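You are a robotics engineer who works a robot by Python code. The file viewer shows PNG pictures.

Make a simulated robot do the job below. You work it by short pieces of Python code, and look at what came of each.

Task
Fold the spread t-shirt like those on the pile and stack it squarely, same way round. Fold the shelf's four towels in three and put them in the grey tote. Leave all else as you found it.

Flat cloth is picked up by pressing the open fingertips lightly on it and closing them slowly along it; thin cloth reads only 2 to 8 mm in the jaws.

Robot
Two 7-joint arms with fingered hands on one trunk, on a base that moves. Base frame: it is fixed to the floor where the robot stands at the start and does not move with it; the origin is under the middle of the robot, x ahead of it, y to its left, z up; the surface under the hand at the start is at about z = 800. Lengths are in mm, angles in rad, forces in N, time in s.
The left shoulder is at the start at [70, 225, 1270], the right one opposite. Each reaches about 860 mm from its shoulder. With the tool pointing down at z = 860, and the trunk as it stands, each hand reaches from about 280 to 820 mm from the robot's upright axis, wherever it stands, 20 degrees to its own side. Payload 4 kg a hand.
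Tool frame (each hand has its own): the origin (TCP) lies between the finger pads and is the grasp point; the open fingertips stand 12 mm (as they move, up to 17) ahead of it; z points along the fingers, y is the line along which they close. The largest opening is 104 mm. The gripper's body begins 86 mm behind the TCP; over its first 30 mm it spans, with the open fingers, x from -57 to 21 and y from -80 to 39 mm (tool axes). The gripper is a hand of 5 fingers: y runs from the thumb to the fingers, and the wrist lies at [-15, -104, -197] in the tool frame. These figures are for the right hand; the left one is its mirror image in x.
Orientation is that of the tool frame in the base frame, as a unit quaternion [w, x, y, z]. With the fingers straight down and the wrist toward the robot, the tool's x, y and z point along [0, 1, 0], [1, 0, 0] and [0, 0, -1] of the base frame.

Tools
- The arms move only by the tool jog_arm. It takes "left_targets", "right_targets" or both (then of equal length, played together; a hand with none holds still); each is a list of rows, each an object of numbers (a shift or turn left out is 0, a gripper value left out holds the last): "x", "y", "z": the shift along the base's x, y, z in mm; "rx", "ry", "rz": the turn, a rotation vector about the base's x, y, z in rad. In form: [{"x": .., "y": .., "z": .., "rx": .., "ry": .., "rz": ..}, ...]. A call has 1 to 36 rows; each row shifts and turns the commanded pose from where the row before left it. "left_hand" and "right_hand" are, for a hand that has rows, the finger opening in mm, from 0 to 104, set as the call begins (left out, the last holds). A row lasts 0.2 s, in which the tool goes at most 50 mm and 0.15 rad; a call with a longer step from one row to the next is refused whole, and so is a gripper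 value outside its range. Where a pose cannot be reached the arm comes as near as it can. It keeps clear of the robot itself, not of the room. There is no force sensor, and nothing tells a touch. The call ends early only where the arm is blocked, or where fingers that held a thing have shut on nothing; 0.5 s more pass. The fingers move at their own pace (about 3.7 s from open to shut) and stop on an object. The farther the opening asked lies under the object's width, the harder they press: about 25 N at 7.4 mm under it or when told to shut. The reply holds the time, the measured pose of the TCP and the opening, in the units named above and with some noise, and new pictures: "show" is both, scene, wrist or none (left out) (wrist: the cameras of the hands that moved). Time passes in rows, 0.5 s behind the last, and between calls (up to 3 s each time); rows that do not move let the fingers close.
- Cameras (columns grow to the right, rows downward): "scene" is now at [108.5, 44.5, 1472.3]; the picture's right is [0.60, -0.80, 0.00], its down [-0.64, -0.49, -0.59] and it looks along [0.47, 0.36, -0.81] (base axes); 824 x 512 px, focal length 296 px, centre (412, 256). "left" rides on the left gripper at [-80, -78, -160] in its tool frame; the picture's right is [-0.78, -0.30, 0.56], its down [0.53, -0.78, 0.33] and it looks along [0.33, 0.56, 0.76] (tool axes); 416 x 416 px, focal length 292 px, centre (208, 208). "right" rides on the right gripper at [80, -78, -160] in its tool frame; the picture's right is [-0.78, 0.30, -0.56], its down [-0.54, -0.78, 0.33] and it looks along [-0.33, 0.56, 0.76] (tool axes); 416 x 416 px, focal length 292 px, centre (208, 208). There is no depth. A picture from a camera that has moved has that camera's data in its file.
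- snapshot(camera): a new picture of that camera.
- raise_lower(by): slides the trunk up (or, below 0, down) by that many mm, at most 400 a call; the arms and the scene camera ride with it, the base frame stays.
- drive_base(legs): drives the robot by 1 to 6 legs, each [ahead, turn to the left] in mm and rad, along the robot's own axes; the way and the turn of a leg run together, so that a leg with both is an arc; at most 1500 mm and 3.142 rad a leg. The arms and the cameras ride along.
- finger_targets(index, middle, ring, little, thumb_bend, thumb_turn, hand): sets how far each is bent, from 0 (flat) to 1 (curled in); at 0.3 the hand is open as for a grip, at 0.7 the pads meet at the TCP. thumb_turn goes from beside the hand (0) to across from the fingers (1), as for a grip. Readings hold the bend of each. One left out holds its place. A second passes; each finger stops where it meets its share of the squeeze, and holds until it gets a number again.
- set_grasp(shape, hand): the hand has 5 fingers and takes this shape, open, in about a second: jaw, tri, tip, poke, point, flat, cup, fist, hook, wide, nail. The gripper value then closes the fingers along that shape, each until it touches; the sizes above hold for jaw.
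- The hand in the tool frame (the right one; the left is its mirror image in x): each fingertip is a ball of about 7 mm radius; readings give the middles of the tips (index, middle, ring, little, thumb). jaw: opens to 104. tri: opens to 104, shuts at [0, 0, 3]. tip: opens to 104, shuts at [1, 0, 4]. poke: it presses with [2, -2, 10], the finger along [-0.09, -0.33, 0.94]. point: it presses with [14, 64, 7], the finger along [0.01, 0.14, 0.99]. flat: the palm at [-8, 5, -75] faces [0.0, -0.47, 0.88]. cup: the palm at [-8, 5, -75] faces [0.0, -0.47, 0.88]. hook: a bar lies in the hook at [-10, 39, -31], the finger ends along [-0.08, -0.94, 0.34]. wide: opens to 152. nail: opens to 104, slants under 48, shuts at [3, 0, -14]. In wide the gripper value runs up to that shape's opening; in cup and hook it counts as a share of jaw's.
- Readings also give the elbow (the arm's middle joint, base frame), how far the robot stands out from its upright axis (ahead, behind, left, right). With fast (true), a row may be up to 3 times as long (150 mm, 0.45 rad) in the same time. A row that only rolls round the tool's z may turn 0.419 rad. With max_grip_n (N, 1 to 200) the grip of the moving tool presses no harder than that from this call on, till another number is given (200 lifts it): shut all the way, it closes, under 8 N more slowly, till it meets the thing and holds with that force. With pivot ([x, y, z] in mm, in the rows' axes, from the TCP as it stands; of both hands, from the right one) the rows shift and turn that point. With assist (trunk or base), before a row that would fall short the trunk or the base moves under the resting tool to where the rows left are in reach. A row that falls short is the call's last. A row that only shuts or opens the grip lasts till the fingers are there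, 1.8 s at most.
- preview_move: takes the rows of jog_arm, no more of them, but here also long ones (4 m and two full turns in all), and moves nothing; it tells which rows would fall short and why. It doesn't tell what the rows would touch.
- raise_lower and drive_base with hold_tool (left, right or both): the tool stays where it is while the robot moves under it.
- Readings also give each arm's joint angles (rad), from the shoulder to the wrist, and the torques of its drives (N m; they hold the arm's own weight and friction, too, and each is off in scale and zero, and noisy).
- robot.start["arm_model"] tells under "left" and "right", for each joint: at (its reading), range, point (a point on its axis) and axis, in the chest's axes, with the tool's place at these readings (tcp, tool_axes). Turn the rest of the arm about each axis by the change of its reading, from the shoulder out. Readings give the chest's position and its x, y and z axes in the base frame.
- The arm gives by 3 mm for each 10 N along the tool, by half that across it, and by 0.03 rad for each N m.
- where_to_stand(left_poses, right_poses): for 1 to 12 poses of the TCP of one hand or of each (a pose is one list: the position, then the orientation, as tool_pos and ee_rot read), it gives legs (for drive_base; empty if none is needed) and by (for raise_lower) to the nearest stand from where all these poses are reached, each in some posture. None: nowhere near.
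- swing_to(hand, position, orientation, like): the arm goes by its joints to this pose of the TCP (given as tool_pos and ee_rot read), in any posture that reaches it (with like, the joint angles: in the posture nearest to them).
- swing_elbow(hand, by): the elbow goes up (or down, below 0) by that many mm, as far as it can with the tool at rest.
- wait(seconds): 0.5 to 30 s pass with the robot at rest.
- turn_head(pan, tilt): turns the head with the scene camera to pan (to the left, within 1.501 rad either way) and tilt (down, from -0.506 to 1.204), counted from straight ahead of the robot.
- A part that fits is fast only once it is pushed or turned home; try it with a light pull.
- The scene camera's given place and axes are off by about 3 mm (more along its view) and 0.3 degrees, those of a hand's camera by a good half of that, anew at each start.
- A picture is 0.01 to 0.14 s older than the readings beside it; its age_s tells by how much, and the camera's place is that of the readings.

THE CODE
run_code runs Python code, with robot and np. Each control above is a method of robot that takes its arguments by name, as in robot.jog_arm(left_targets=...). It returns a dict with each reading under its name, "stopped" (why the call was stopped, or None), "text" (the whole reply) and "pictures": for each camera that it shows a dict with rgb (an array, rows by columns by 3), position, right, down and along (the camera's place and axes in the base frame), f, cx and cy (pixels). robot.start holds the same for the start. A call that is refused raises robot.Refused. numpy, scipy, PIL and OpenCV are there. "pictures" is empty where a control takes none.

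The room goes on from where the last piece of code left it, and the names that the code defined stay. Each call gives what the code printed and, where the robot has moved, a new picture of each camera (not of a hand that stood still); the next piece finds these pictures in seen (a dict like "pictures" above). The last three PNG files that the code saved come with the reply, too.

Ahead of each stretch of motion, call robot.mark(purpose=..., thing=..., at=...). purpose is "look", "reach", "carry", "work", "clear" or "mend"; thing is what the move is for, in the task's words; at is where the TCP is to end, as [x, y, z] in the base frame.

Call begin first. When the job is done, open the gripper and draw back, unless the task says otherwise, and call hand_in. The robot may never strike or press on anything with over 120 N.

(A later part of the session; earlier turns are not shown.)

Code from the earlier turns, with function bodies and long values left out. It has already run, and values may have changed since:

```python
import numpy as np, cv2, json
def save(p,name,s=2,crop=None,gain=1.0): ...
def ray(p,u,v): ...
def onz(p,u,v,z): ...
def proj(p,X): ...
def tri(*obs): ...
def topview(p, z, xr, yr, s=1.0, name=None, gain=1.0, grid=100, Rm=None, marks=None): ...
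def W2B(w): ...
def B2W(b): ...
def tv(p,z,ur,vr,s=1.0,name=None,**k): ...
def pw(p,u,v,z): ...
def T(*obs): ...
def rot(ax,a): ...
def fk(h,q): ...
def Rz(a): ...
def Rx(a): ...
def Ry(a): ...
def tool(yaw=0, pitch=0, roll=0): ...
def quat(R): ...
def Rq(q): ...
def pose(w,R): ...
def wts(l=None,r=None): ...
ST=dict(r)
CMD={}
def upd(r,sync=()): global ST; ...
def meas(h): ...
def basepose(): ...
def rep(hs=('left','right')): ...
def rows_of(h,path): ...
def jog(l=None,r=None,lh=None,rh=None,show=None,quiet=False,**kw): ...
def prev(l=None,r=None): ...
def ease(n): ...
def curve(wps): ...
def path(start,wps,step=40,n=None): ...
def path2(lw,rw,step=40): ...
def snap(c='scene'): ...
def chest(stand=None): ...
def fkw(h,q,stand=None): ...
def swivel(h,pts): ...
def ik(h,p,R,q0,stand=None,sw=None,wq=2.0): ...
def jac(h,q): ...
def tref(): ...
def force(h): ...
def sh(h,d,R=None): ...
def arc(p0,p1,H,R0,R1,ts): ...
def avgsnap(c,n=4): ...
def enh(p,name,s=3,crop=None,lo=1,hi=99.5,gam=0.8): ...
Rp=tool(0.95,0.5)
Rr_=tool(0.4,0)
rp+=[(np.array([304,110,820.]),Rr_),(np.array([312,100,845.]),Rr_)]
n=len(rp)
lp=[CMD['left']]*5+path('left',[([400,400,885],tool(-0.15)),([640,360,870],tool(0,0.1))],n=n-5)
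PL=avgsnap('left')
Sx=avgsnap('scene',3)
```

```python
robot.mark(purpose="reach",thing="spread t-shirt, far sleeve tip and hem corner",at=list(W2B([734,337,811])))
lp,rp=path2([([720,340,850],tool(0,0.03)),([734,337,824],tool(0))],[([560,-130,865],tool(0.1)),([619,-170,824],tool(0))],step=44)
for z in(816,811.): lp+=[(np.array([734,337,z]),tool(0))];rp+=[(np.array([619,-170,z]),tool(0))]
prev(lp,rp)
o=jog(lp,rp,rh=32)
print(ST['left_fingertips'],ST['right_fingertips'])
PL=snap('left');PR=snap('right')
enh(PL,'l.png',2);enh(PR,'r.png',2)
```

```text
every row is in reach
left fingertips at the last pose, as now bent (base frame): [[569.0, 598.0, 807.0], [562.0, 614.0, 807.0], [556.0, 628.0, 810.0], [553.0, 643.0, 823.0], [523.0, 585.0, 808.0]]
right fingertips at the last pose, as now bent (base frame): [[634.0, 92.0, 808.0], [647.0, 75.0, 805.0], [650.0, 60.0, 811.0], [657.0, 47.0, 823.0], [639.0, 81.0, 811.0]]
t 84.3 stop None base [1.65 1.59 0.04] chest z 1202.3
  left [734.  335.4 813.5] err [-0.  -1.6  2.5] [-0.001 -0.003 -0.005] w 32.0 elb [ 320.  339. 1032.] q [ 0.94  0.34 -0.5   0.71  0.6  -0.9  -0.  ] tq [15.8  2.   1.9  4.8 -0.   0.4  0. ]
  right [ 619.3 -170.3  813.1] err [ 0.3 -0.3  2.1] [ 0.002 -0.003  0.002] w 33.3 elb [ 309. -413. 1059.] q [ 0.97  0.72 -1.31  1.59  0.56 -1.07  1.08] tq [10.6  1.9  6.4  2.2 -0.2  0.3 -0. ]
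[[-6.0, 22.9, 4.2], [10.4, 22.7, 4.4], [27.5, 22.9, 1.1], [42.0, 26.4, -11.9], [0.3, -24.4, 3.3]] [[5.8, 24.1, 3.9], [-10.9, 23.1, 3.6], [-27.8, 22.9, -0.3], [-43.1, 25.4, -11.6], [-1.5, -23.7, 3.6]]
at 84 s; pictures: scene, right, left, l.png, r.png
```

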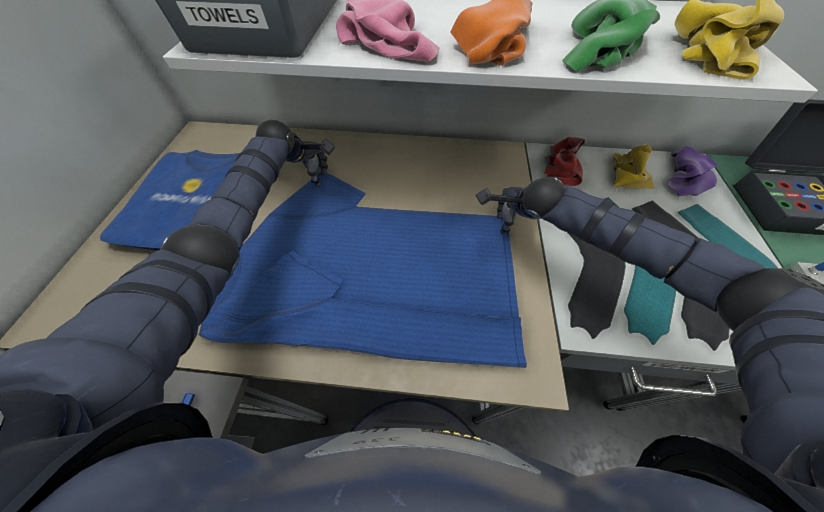

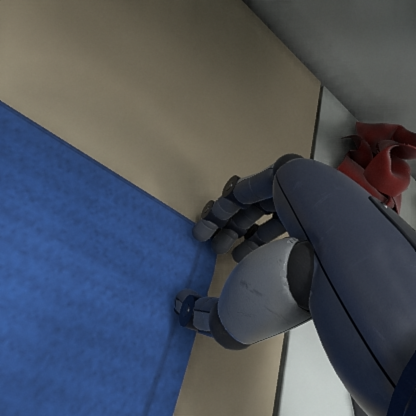

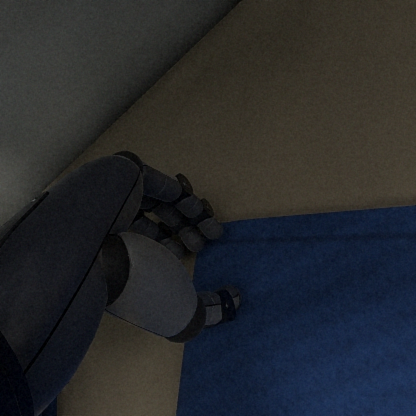

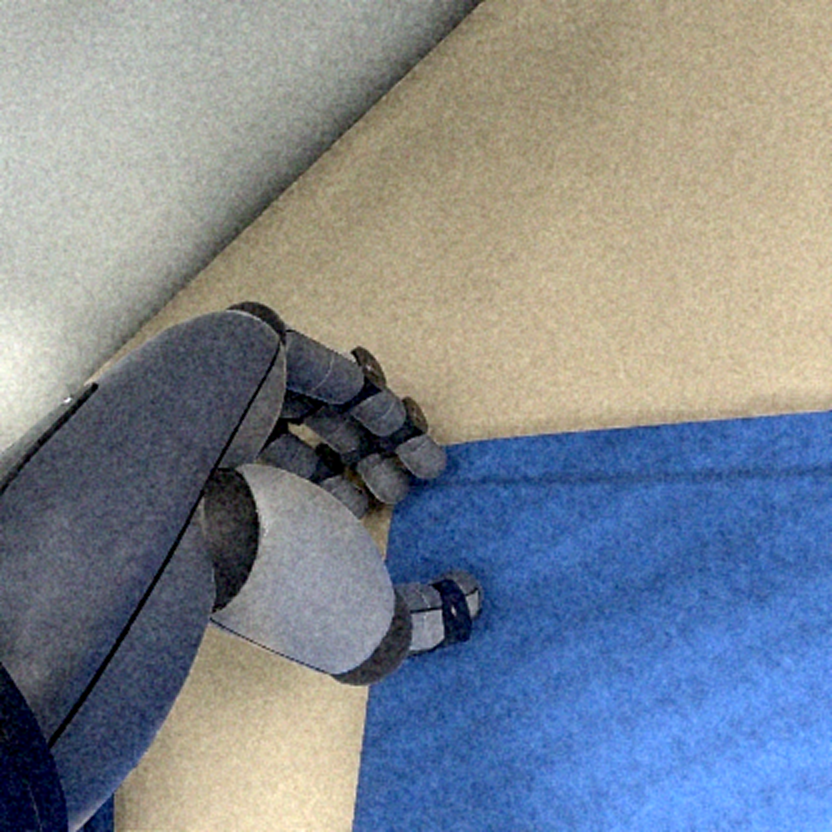

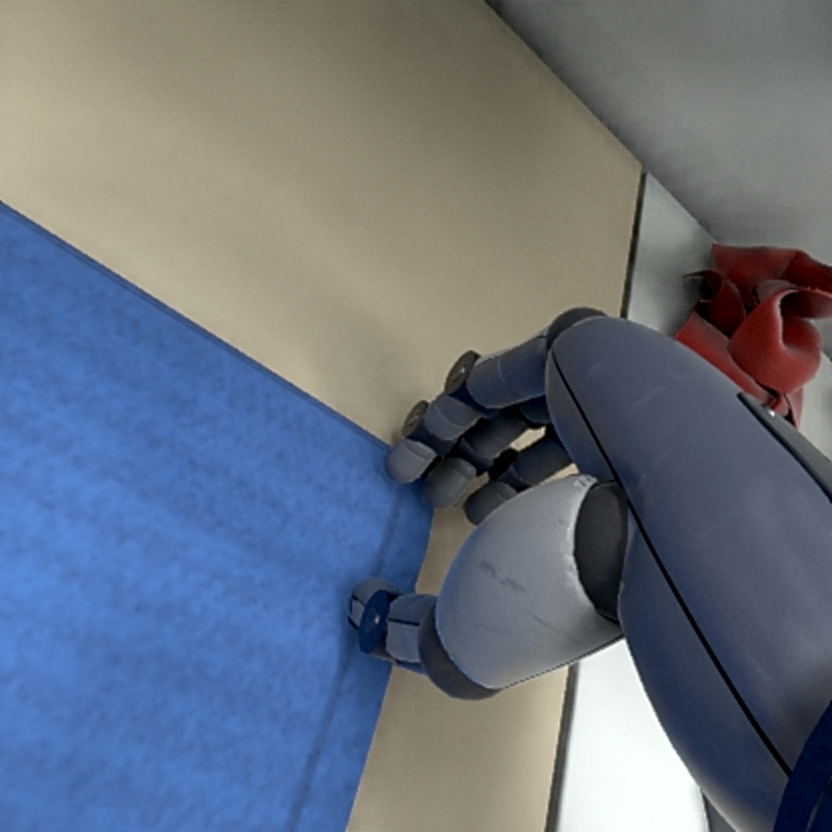

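```python
robot.mark(purpose="work",thing="spread t-shirt, fold the far side in",at=list(W2B([345,337,832])))
lp=[sh('left',[-2.2*(i+1),0,0]) for i in range(5)];rp=[sh('right',[-2.2*(i+1),0,0]) for i in range(5)]
o=jog(lp+lp[-1:]*2,rp+rp[-1:]*2,lh=0,rh=0)
print(ST['left_fingertips'],ST['right_fingertips'])
N=18;ts=np.arange(1,N+1)/N
LA=arc(CMD['left'][0]+[0,0,3],[368,337,836],135,tool(0),tool(0,0.75),ts)
RA=arc(CMD['right'][0]+[0,0,3],[492,-170,830],38,tool(0),tool(0,0.75),ts)
prev(LA+[(np.array([340,337,832.]),tool(0,0.75))],RA)
o=jog(LA[:8],RA[:8])
PL=snap('left');PR=snap('right');Sx=snap()
enh(PL,'l.png',2);enh(PR,'r.png',2);save(Sx,'a.png',3,crop=(150,110,600,410),gain=1.3)
```

```text
t 86.2 stop None base [1.65 1.59 0.04] chest z 1202.2
  left [722.7 334.9 814.1] err [-0.3 -2.1  3.1] [-0.001 -0.003 -0.005] w 0.0 elb [ 308.  349. 1021.] q [ 0.89  0.37 -0.5   0.82  0.58 -0.94  0.04] tq [15.2  3.2  2.1  4.8 -0.2  0.4 -0. ]
  right [ 608.7 -169.8  813.9] err [0.7 0.2 2.9] [ 0.002 -0.003  0.002] w 0.0 elb [ 304. -418. 1058.] q [ 0.96  0.74 -1.3   1.64  0.55 -1.08  1.1 ] tq [ 9.3  2.2  5.5  1.5 -0.2  0.1 -0.1]
[[-5.3, 2.7, 3.8], [9.7, 2.4, 4.4], [26.3, 0.0, 0.1], [43.0, 1.4, -12.0], [2.3, -8.8, 3.8]] [[7.2, 3.3, 4.3], [-12.3, 1.9, 5.2], [-28.3, -0.2, -1.2], [-43.3, 1.5, -11.5], [0.2, -12.2, 3.6]]
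every row is in reach
left fingertips at the last pose, as now bent (base frame): [[189.0, 438.0, 831.0], [183.0, 454.0, 830.0], [172.0, 466.0, 832.0], [159.0, 478.0, 842.0], [178.0, 441.0, 823.0]]
right fingertips at the last pose, as now bent (base frame): [[523.0, 42.0, 829.0], [529.0, 26.0, 828.0], [530.0, 8.0, 829.0], [530.0, -9.0, 840.0], [515.0, 32.0, 820.0]]
t 89.3 stop None base [1.65 1.59 0.04] chest z 1202.1
  left [575.6 336.5 955.3] err [-0.7 -0.5 -0.7] [-0.001  0.002 -0.004] w 0.0 elb [149. 460. 985.] q [ 0.35  0.78 -0.23  1.98  0.52 -1.12  0.44] tq [ 9.9  8.3  5.7  4.3 -0.4  1.  -0. ]
  right [ 560.1 -170.6  857.7] err [ 0.  -0.6 -0.3] [0.001 0.004 0.004] w 0.0 elb [ 256. -459. 1053.] q [ 0.81  0.9  -1.3   2.03  0.04 -1.16  1.41] tq [ 9.3  3.2  7.2  2.6 -0.8  0.3 -0.1]
at 90 s; pictures: scene, right, left, l.png, r.png, a.png
```

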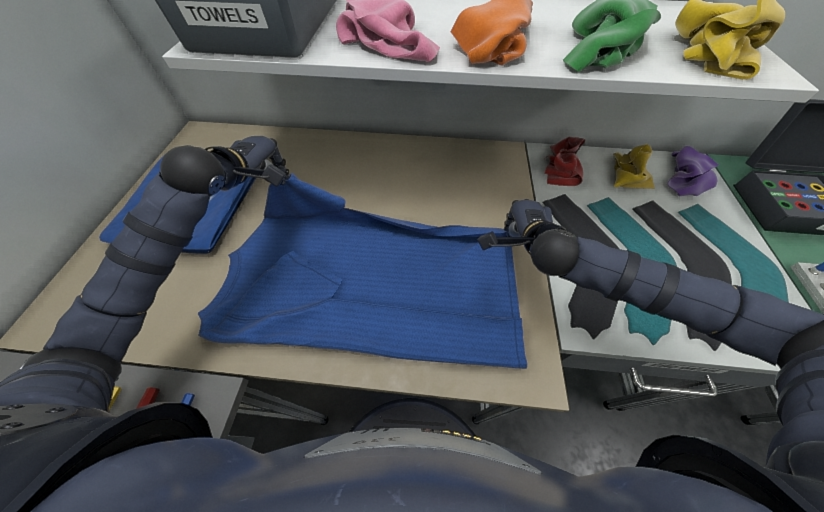

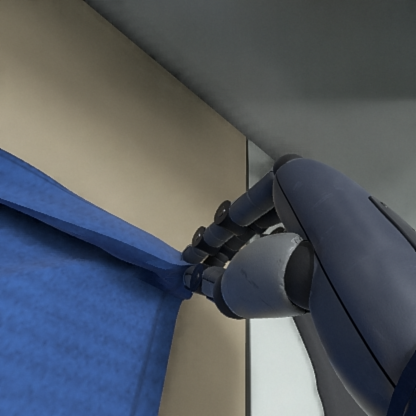

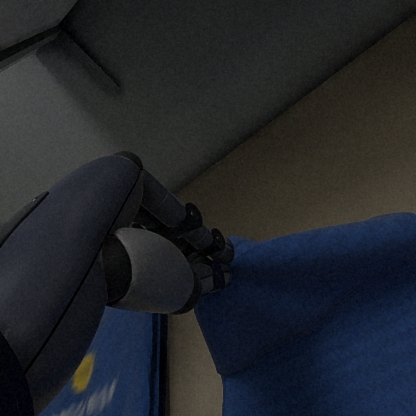

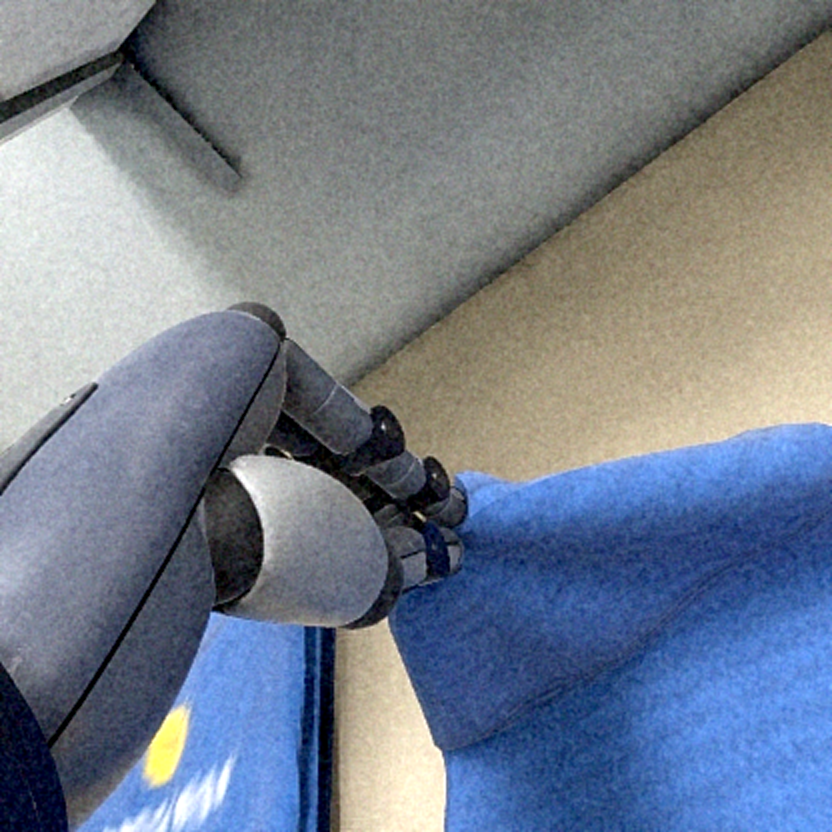

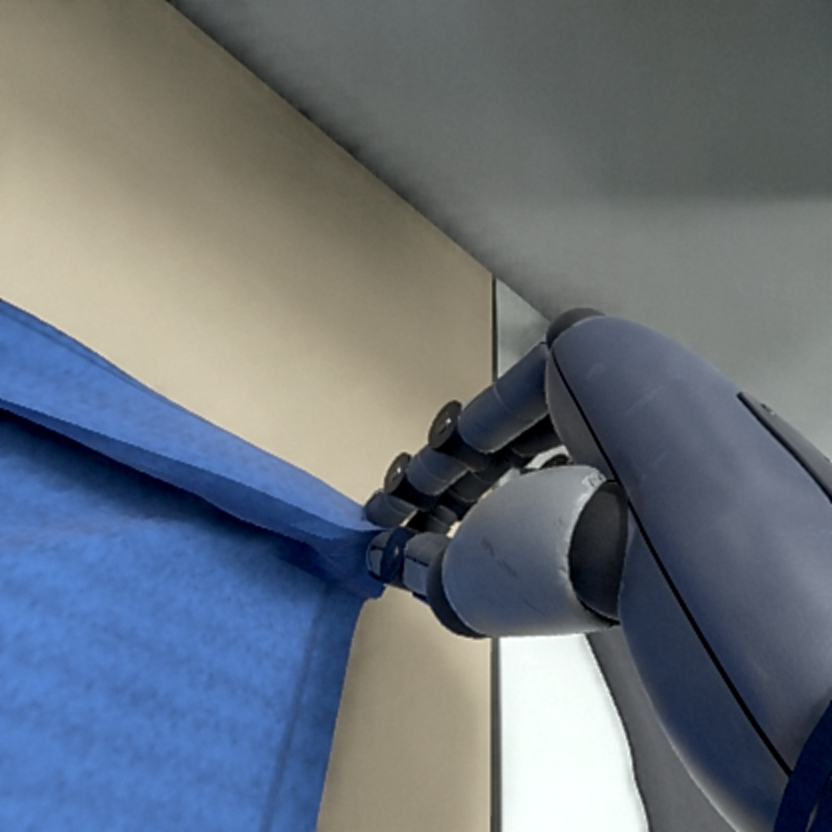

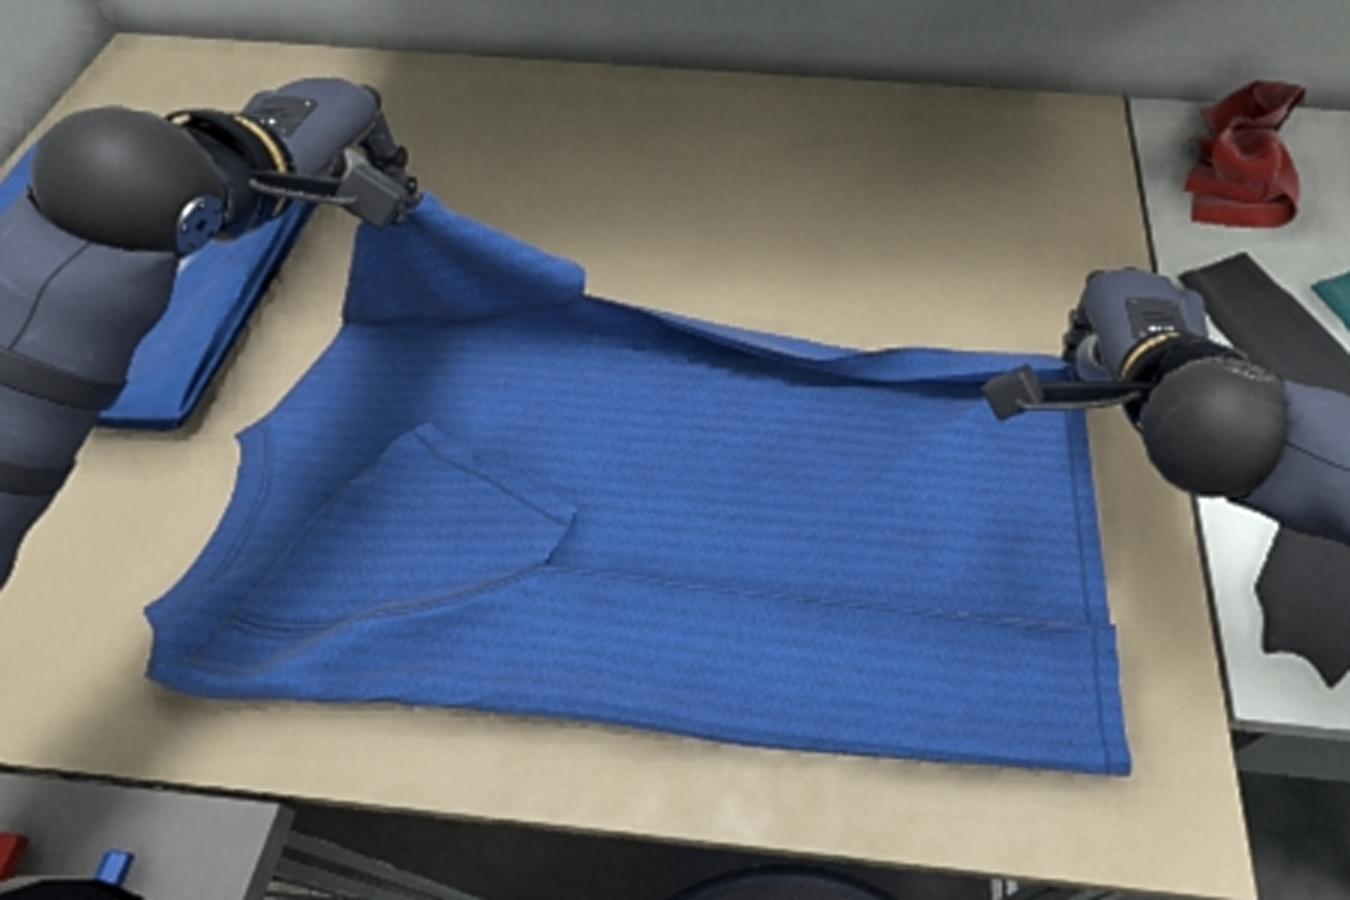

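```python
o=jog(LA[8:],RA[8:])
PL=snap('left');PR=snap('right');Sx=avgsnap('scene',2)
save(Sx,'a.png',3,crop=(150,110,600,410),gain=1.3)
_=tv(Sx,806,(180,700),(-300,550),1.6,'t0.png',gain=1.5,grid=50)
```

```text
t 93.2 stop None base [1.65 1.59 0.04] chest z 1202.6
  left [367.7 336.2 835.8] err [-0.3 -0.8 -0.2] [0.003 0.003 0.003] w 0.0 elb [-147.  345.  973.] q [-0.78  0.38  0.21  2.18  0.02 -0.04  0.4 ] tq [-2.2  4.5  2.3  6.5  0.   1.   0. ]
  right [ 492.  -170.4  829.9] err [ 0.  -0.4 -0.1] [0.003 0.005 0.001] w 0.0 elb [ 194. -465. 1009.] q [ 0.47  0.91 -1.42  2.07 -0.86 -1.26  1.83] tq [ 6.8  5.   5.1  3.6 -0.8 -0.3 -0.1]
at 93 s; pictures: scene, right, left, a.png, t0.png
```

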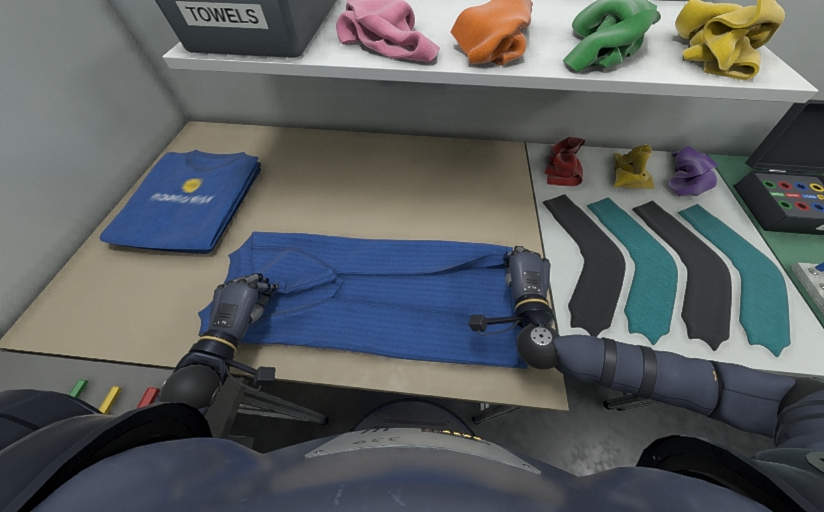

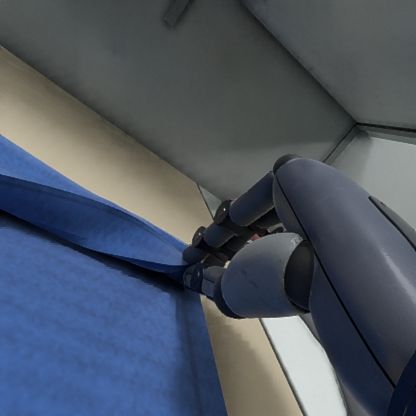

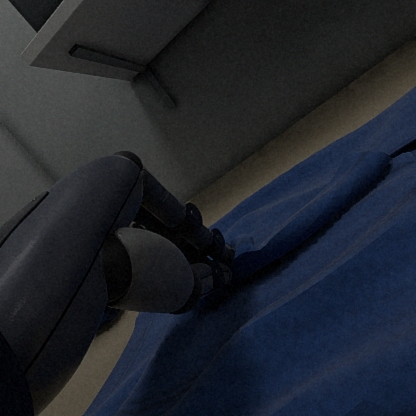

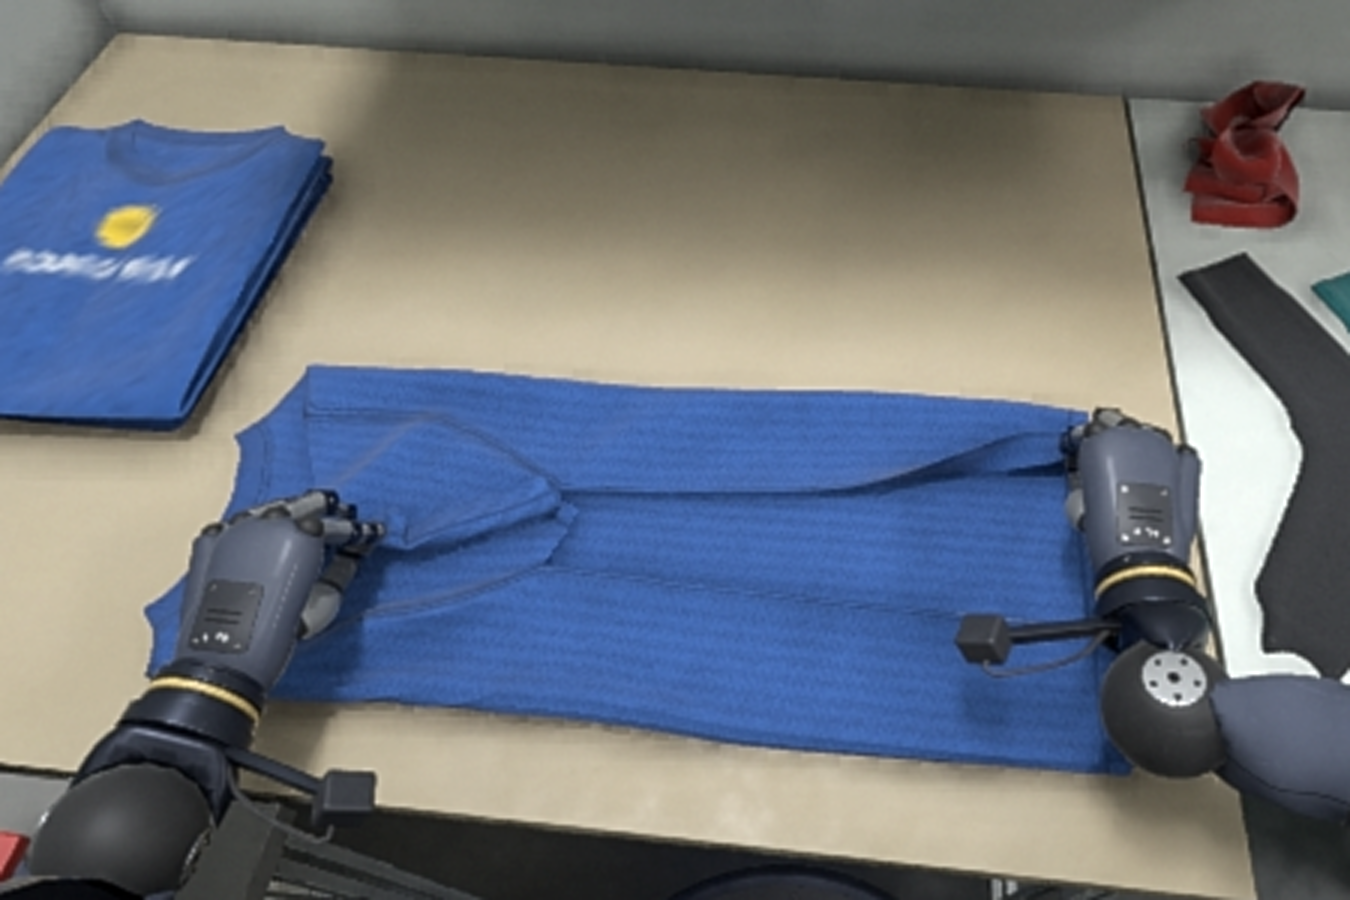

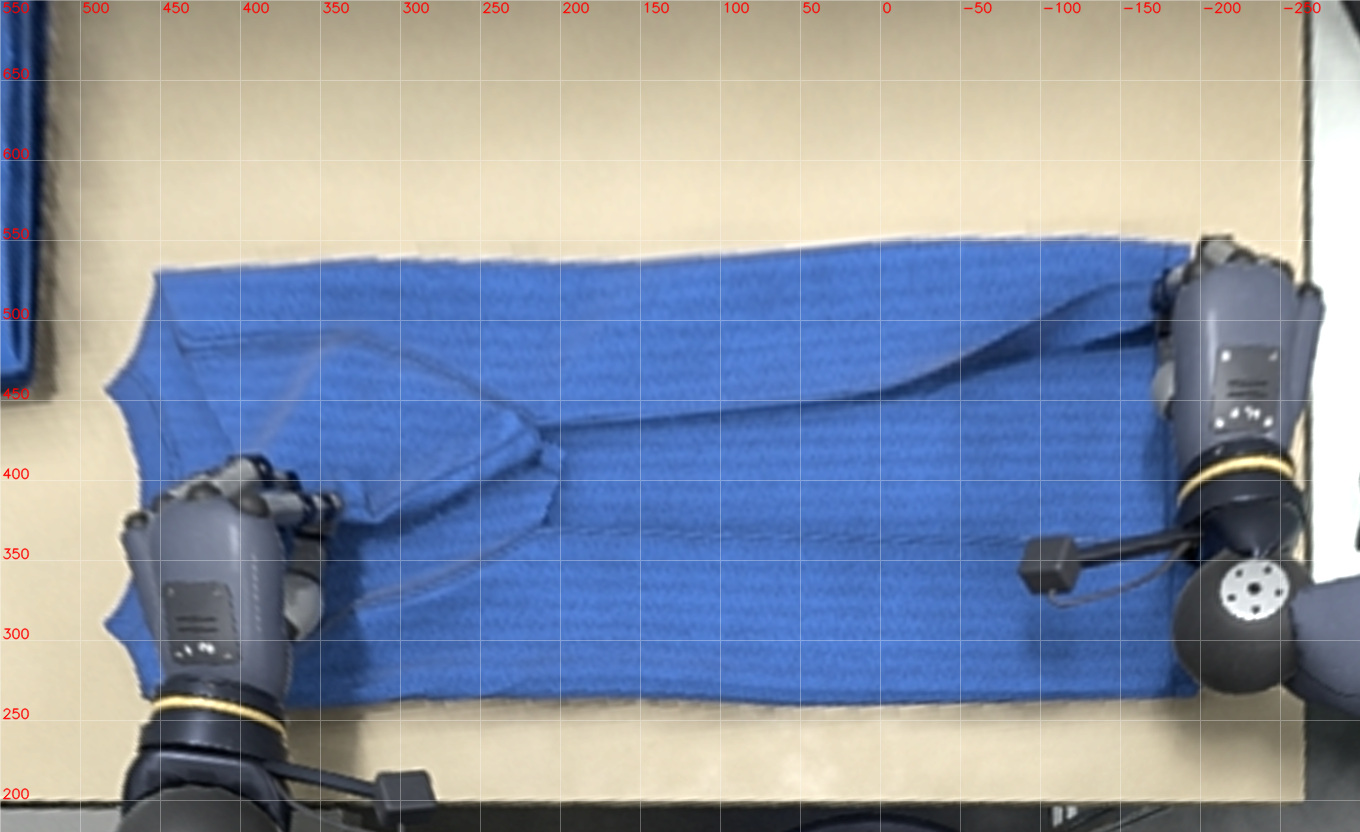

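```python
o=jog([sh('left',[-5,0,-1]),sh('left',[-10,0,-1])],[sh('right',[-8,0,-1]),sh('right',[-16,0,-2])],quiet=True)
robot.mark(purpose="clear",thing="spread t-shirt",at=list(W2B([330,337,880])))
dl=[([0,0,1],.75),([-2,0,3],.72),([-7,0,4],.62),([-15,0,2],.48),([-24,0,-1],.34),([-32,0,-1],.2),([-38,0,8],.1),([-38,0,30],.05),([-34,0,50],0)]
lp=[sh('left',d,tool(0,a)) for d,a in dl];rp=[sh('right',d,tool(0,a)) for d,a in dl]
prev(lp,rp)
o=jog(lp,rp,lh=28,rh=28)
PL=avgsnap('left');PR=snap('right');Sx=avgsnap('scene',2)
enh(PL,'l.png',2.5);enh(PR,'r.png',2.5)
_=tv(Sx,806,(180,700),(-300,550),1.6,'t0.png',gain=1.5,grid=50)
```

```text
every row is in reach
left fingertips at the last pose, as now bent (base frame): [[173.0, 430.0, 881.0], [166.0, 447.0, 880.0], [157.0, 460.0, 885.0], [153.0, 476.0, 897.0], [160.0, 433.0, 881.0]]
right fingertips at the last pose, as now bent (base frame): [[476.0, 22.0, 873.0], [481.0, 7.0, 873.0], [484.0, -12.0, 878.0], [492.0, -24.0, 890.0], [467.0, 11.0, 874.0]]
t 96.7 stop None base [1.65 1.59 0.04] chest z 1202.3
  left [324.6 337.1 884.6] err [ 0.6  0.1 -0.4] [-0.004  0.002 -0.   ] w 27.8 elb [ -48.  506. 1059.] q [-0.69  1.    0.35  2.51  0.62 -1.14  0.63] tq [ 1.5  7.9  4.5  4.4 -0.5  0.7  0. ]
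  right [ 442.1 -170.7  878.4] err [ 0.1 -0.7  0.4] [ 0.004 -0.002 -0.005] w 30.2 elb [ 240. -481. 1074.] q [ 0.82  1.   -1.24  2.33  0.44 -1.44  1.34] tq [ 7.8  3.1  6.   2.1 -0.7  0.4 -0. ]
at 97 s; pictures: scene, right, left, l.png, r.png, t0.png
```

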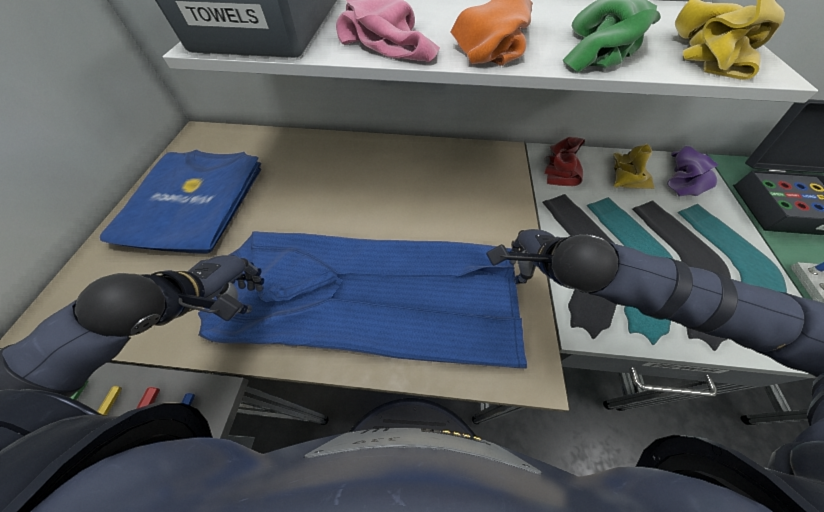

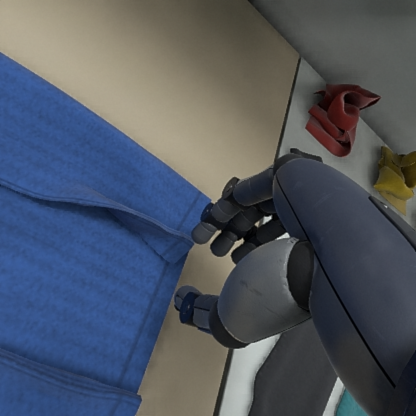

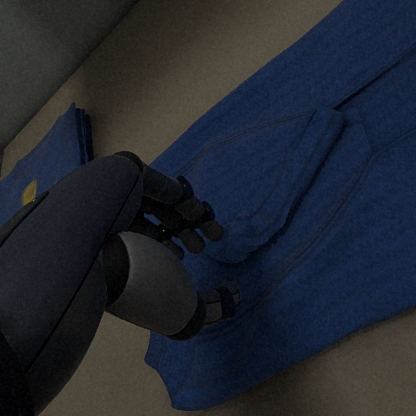

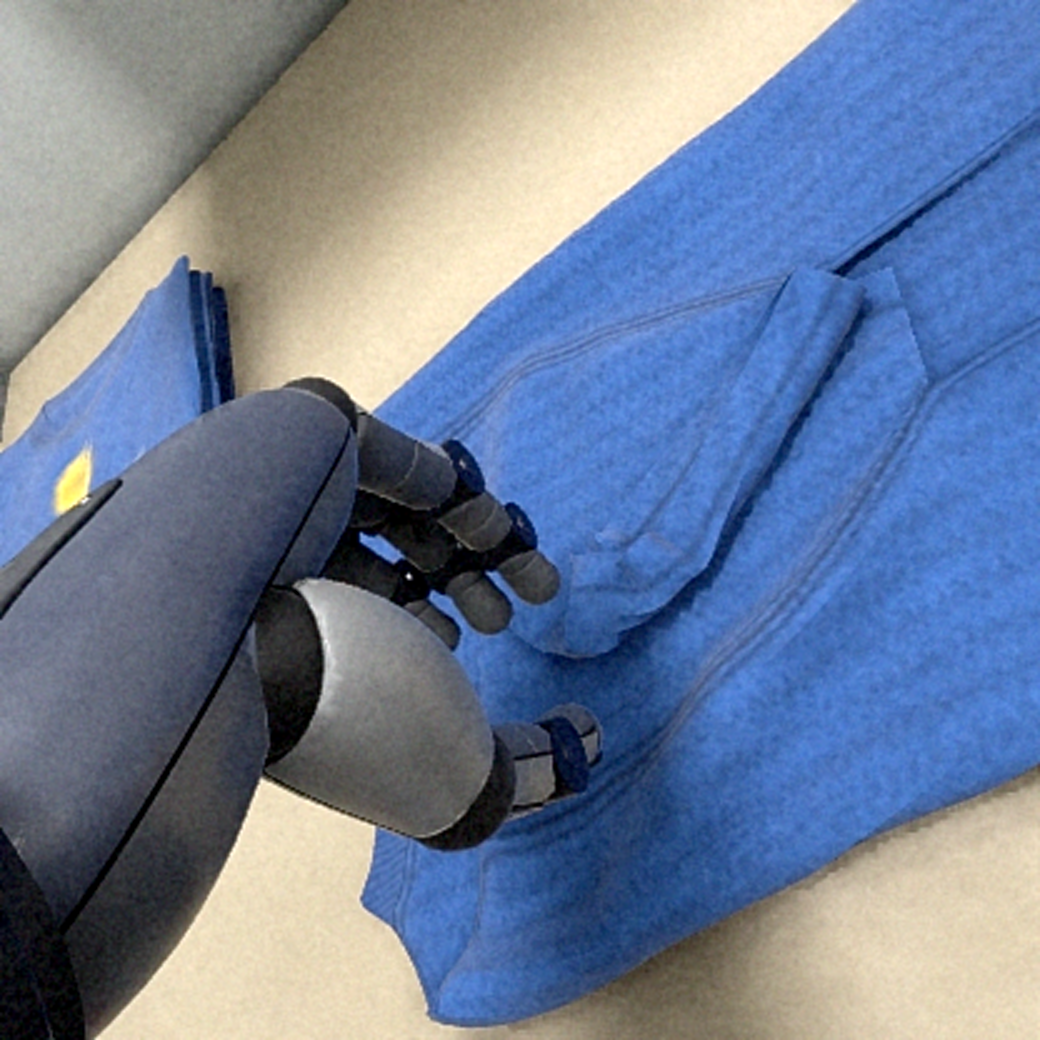

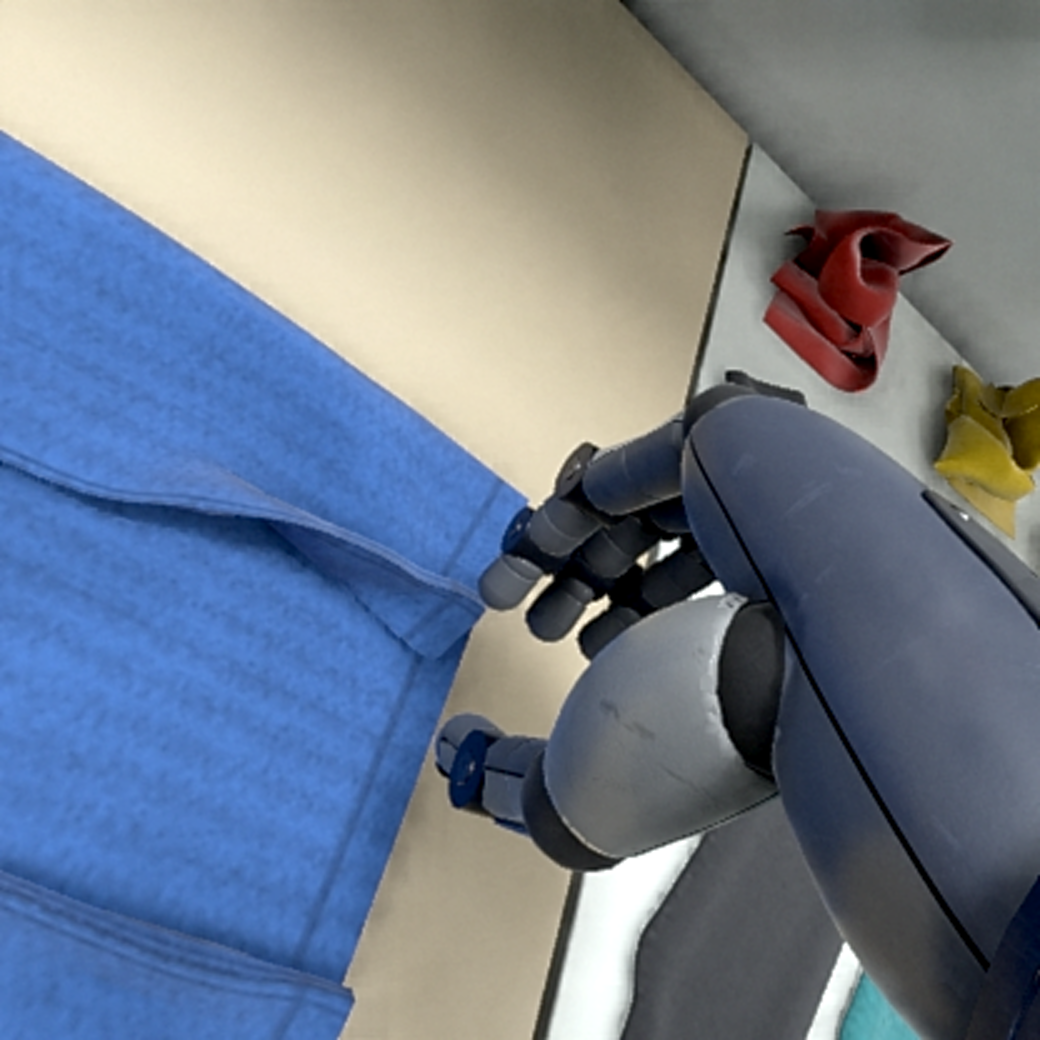

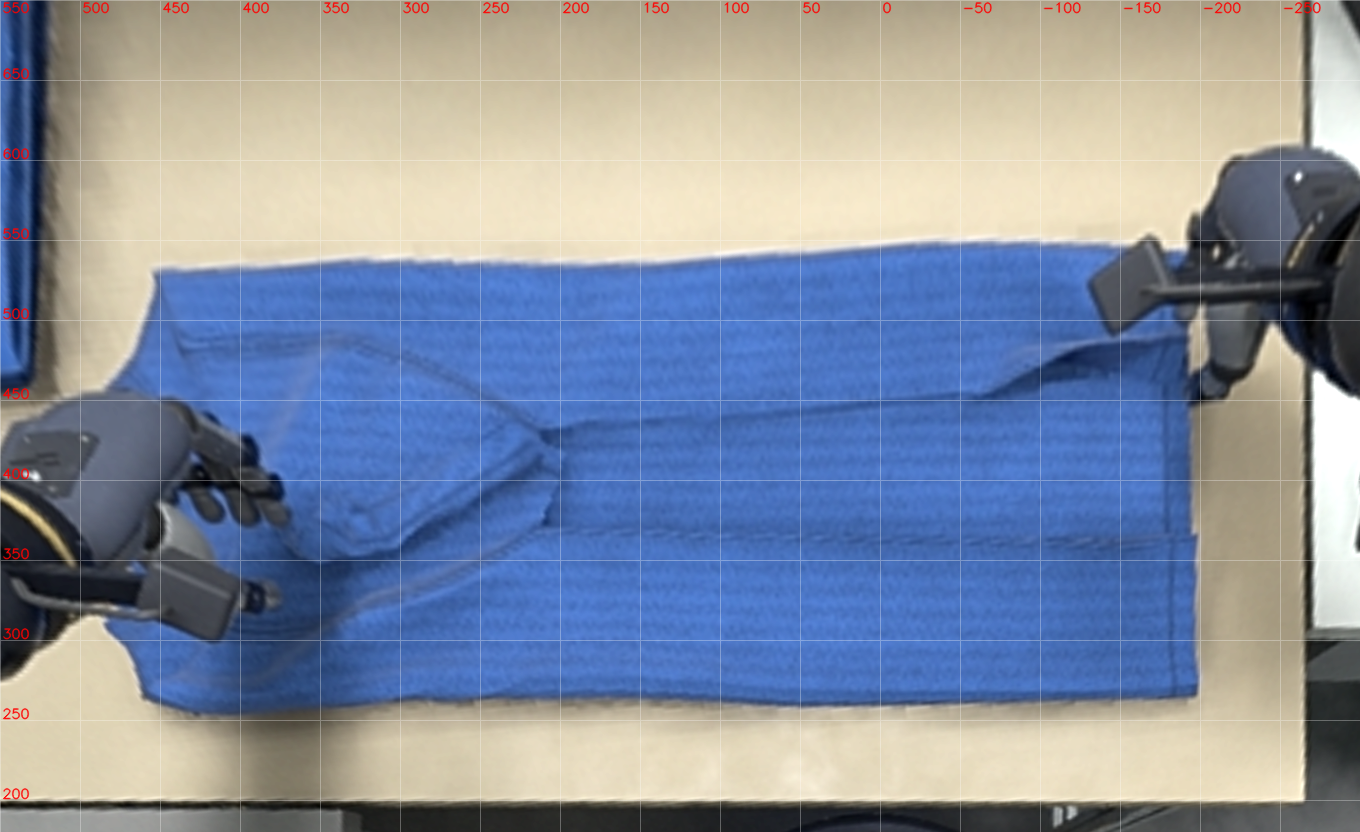

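```python
_=tv(PR,805,(330,600),(-260,-40),3.5,'t1.png',gain=1.5,grid=20)
_=tv(Sx,805,(240,600),(-260,-40),3,'t0.png',gain=1.5,grid=20)
HP=np.pi/2
rp=path('right',[([476,-168,840],tool(0)),([476,-168,821],tool(0))],step=25)
rp+=path(rp[-1],[([416,-168,820],tool(0))],n=6)
k=len(rp)
rp+=path(rp[-1],[([400,-168,848],tool(0.15)),([310,-172,850],tool(1.2)),([286,-174,828],tool(HP))],step=46)
lp=path('left',[([400,250,900],tool(-0.5)),([500,-60,885],tool(-1.3)),([520,-167,828],tool(-HP))],n=len(rp)-4)
lp=[CMD['left']]*4+lp
print(len(rp),k,lp[k][0]);prev(lp,rp)
```

```text
23 10 [419.05361524 211.40638406 899.64746745]
every row is in reach
left fingertips at the last pose, as now bent (base frame): [[547.0, 25.0, 824.0], [562.0, 32.0, 824.0], [578.0, 38.0, 827.0], [592.0, 41.0, 840.0], [536.0, 67.0, 825.0]]
right fingertips at the last pose, as now bent (base frame): [[318.0, -33.0, 825.0], [333.0, -26.0, 824.0], [348.0, -19.0, 828.0], [361.0, -12.0, 840.0], [340.0, -70.0, 825.0]]
at 97 s; pictures: scene, t1.png, t0.png
```

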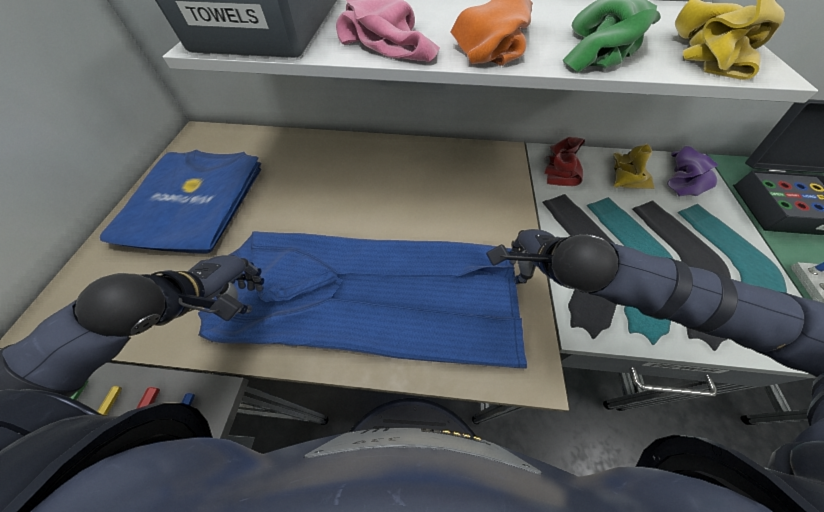

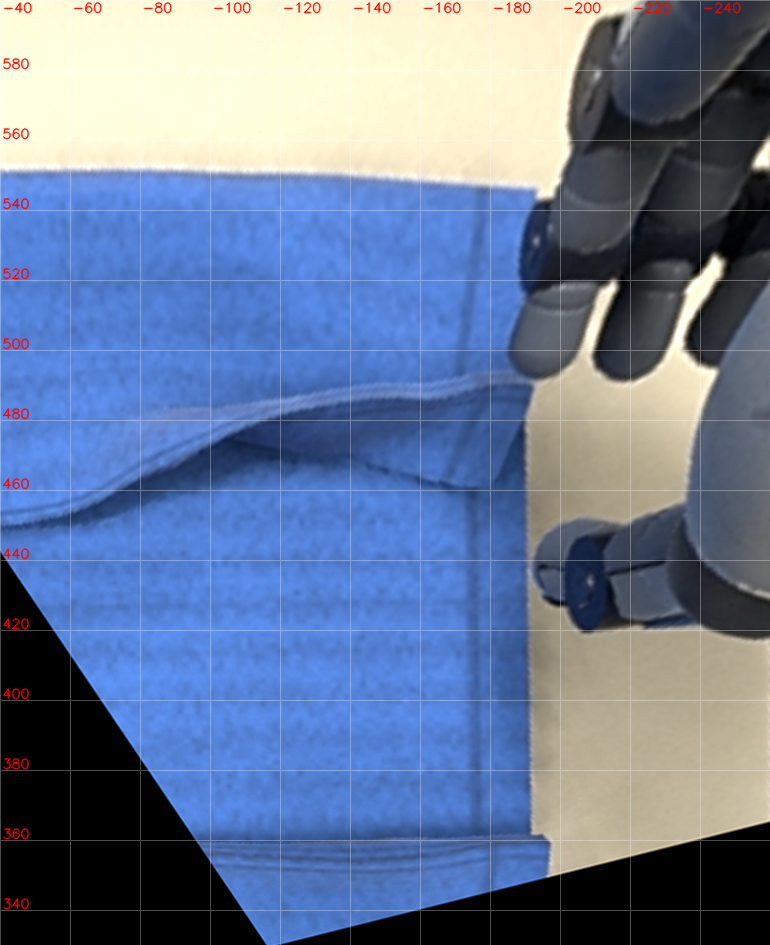

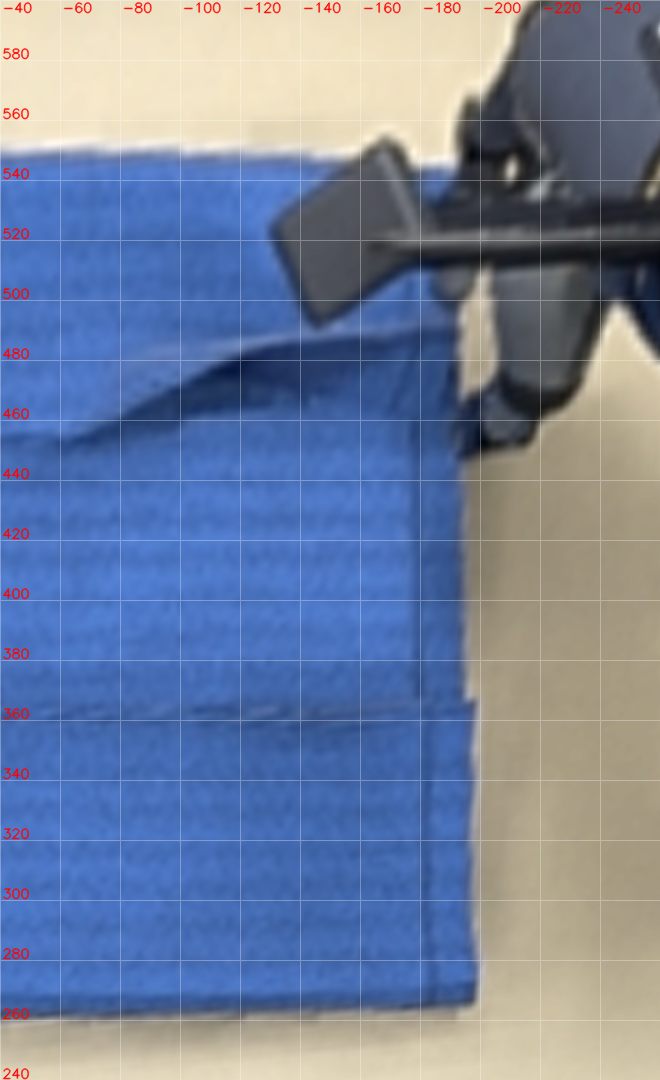

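```python
robot.mark(purpose="reach",thing="spread t-shirt, both hem corners",at=list(W2B([520,-170,813])))
rp[-1]=(np.array([286,-175,828.]),tool(HP));lp[-1]=(np.array([520,-170,828.]),tool(-HP))
o=jog(lp,rp,lh=34,rh=34)
PL=avgsnap('left');PR=snap('right');Sx=avgsnap('scene',2)
enh(PL,'l.png',2);enh(PR,'r.png',2)
_=tv(Sx,806,(180,700),(-300,550),1.6,'t0.png',gain=1.5,grid=50)
```

```text
t 101.8 stop None base [1.65 1.59 0.04] chest z 1202.8
  left [ 519.7 -171.6  827.8] err [-0.3 -1.6 -0.2] [ 0.005 -0.005 -0.002] w 32.8 elb [ 339.  174. 1035.] q [ 1.   -0.15 -1.19  0.96  1.26 -1.08 -0.74] tq [15.7 -4.2  4.2  4.7  0.6  0.6  0. ]
  right [ 286.2 -176.1  827.6] err [ 0.2 -1.1 -0.4] [0.002 0.002 0.004] w 35.4 elb [ 170. -535. 1145.] q [ 0.92  1.34 -1.6   2.33  1.4  -0.65 -0.69] tq [ 5.2  4.   5.   2.7  0.1  0.8 -0. ]
at 102 s; pictures: scene, right, left, l.png, r.png, t0.png
```

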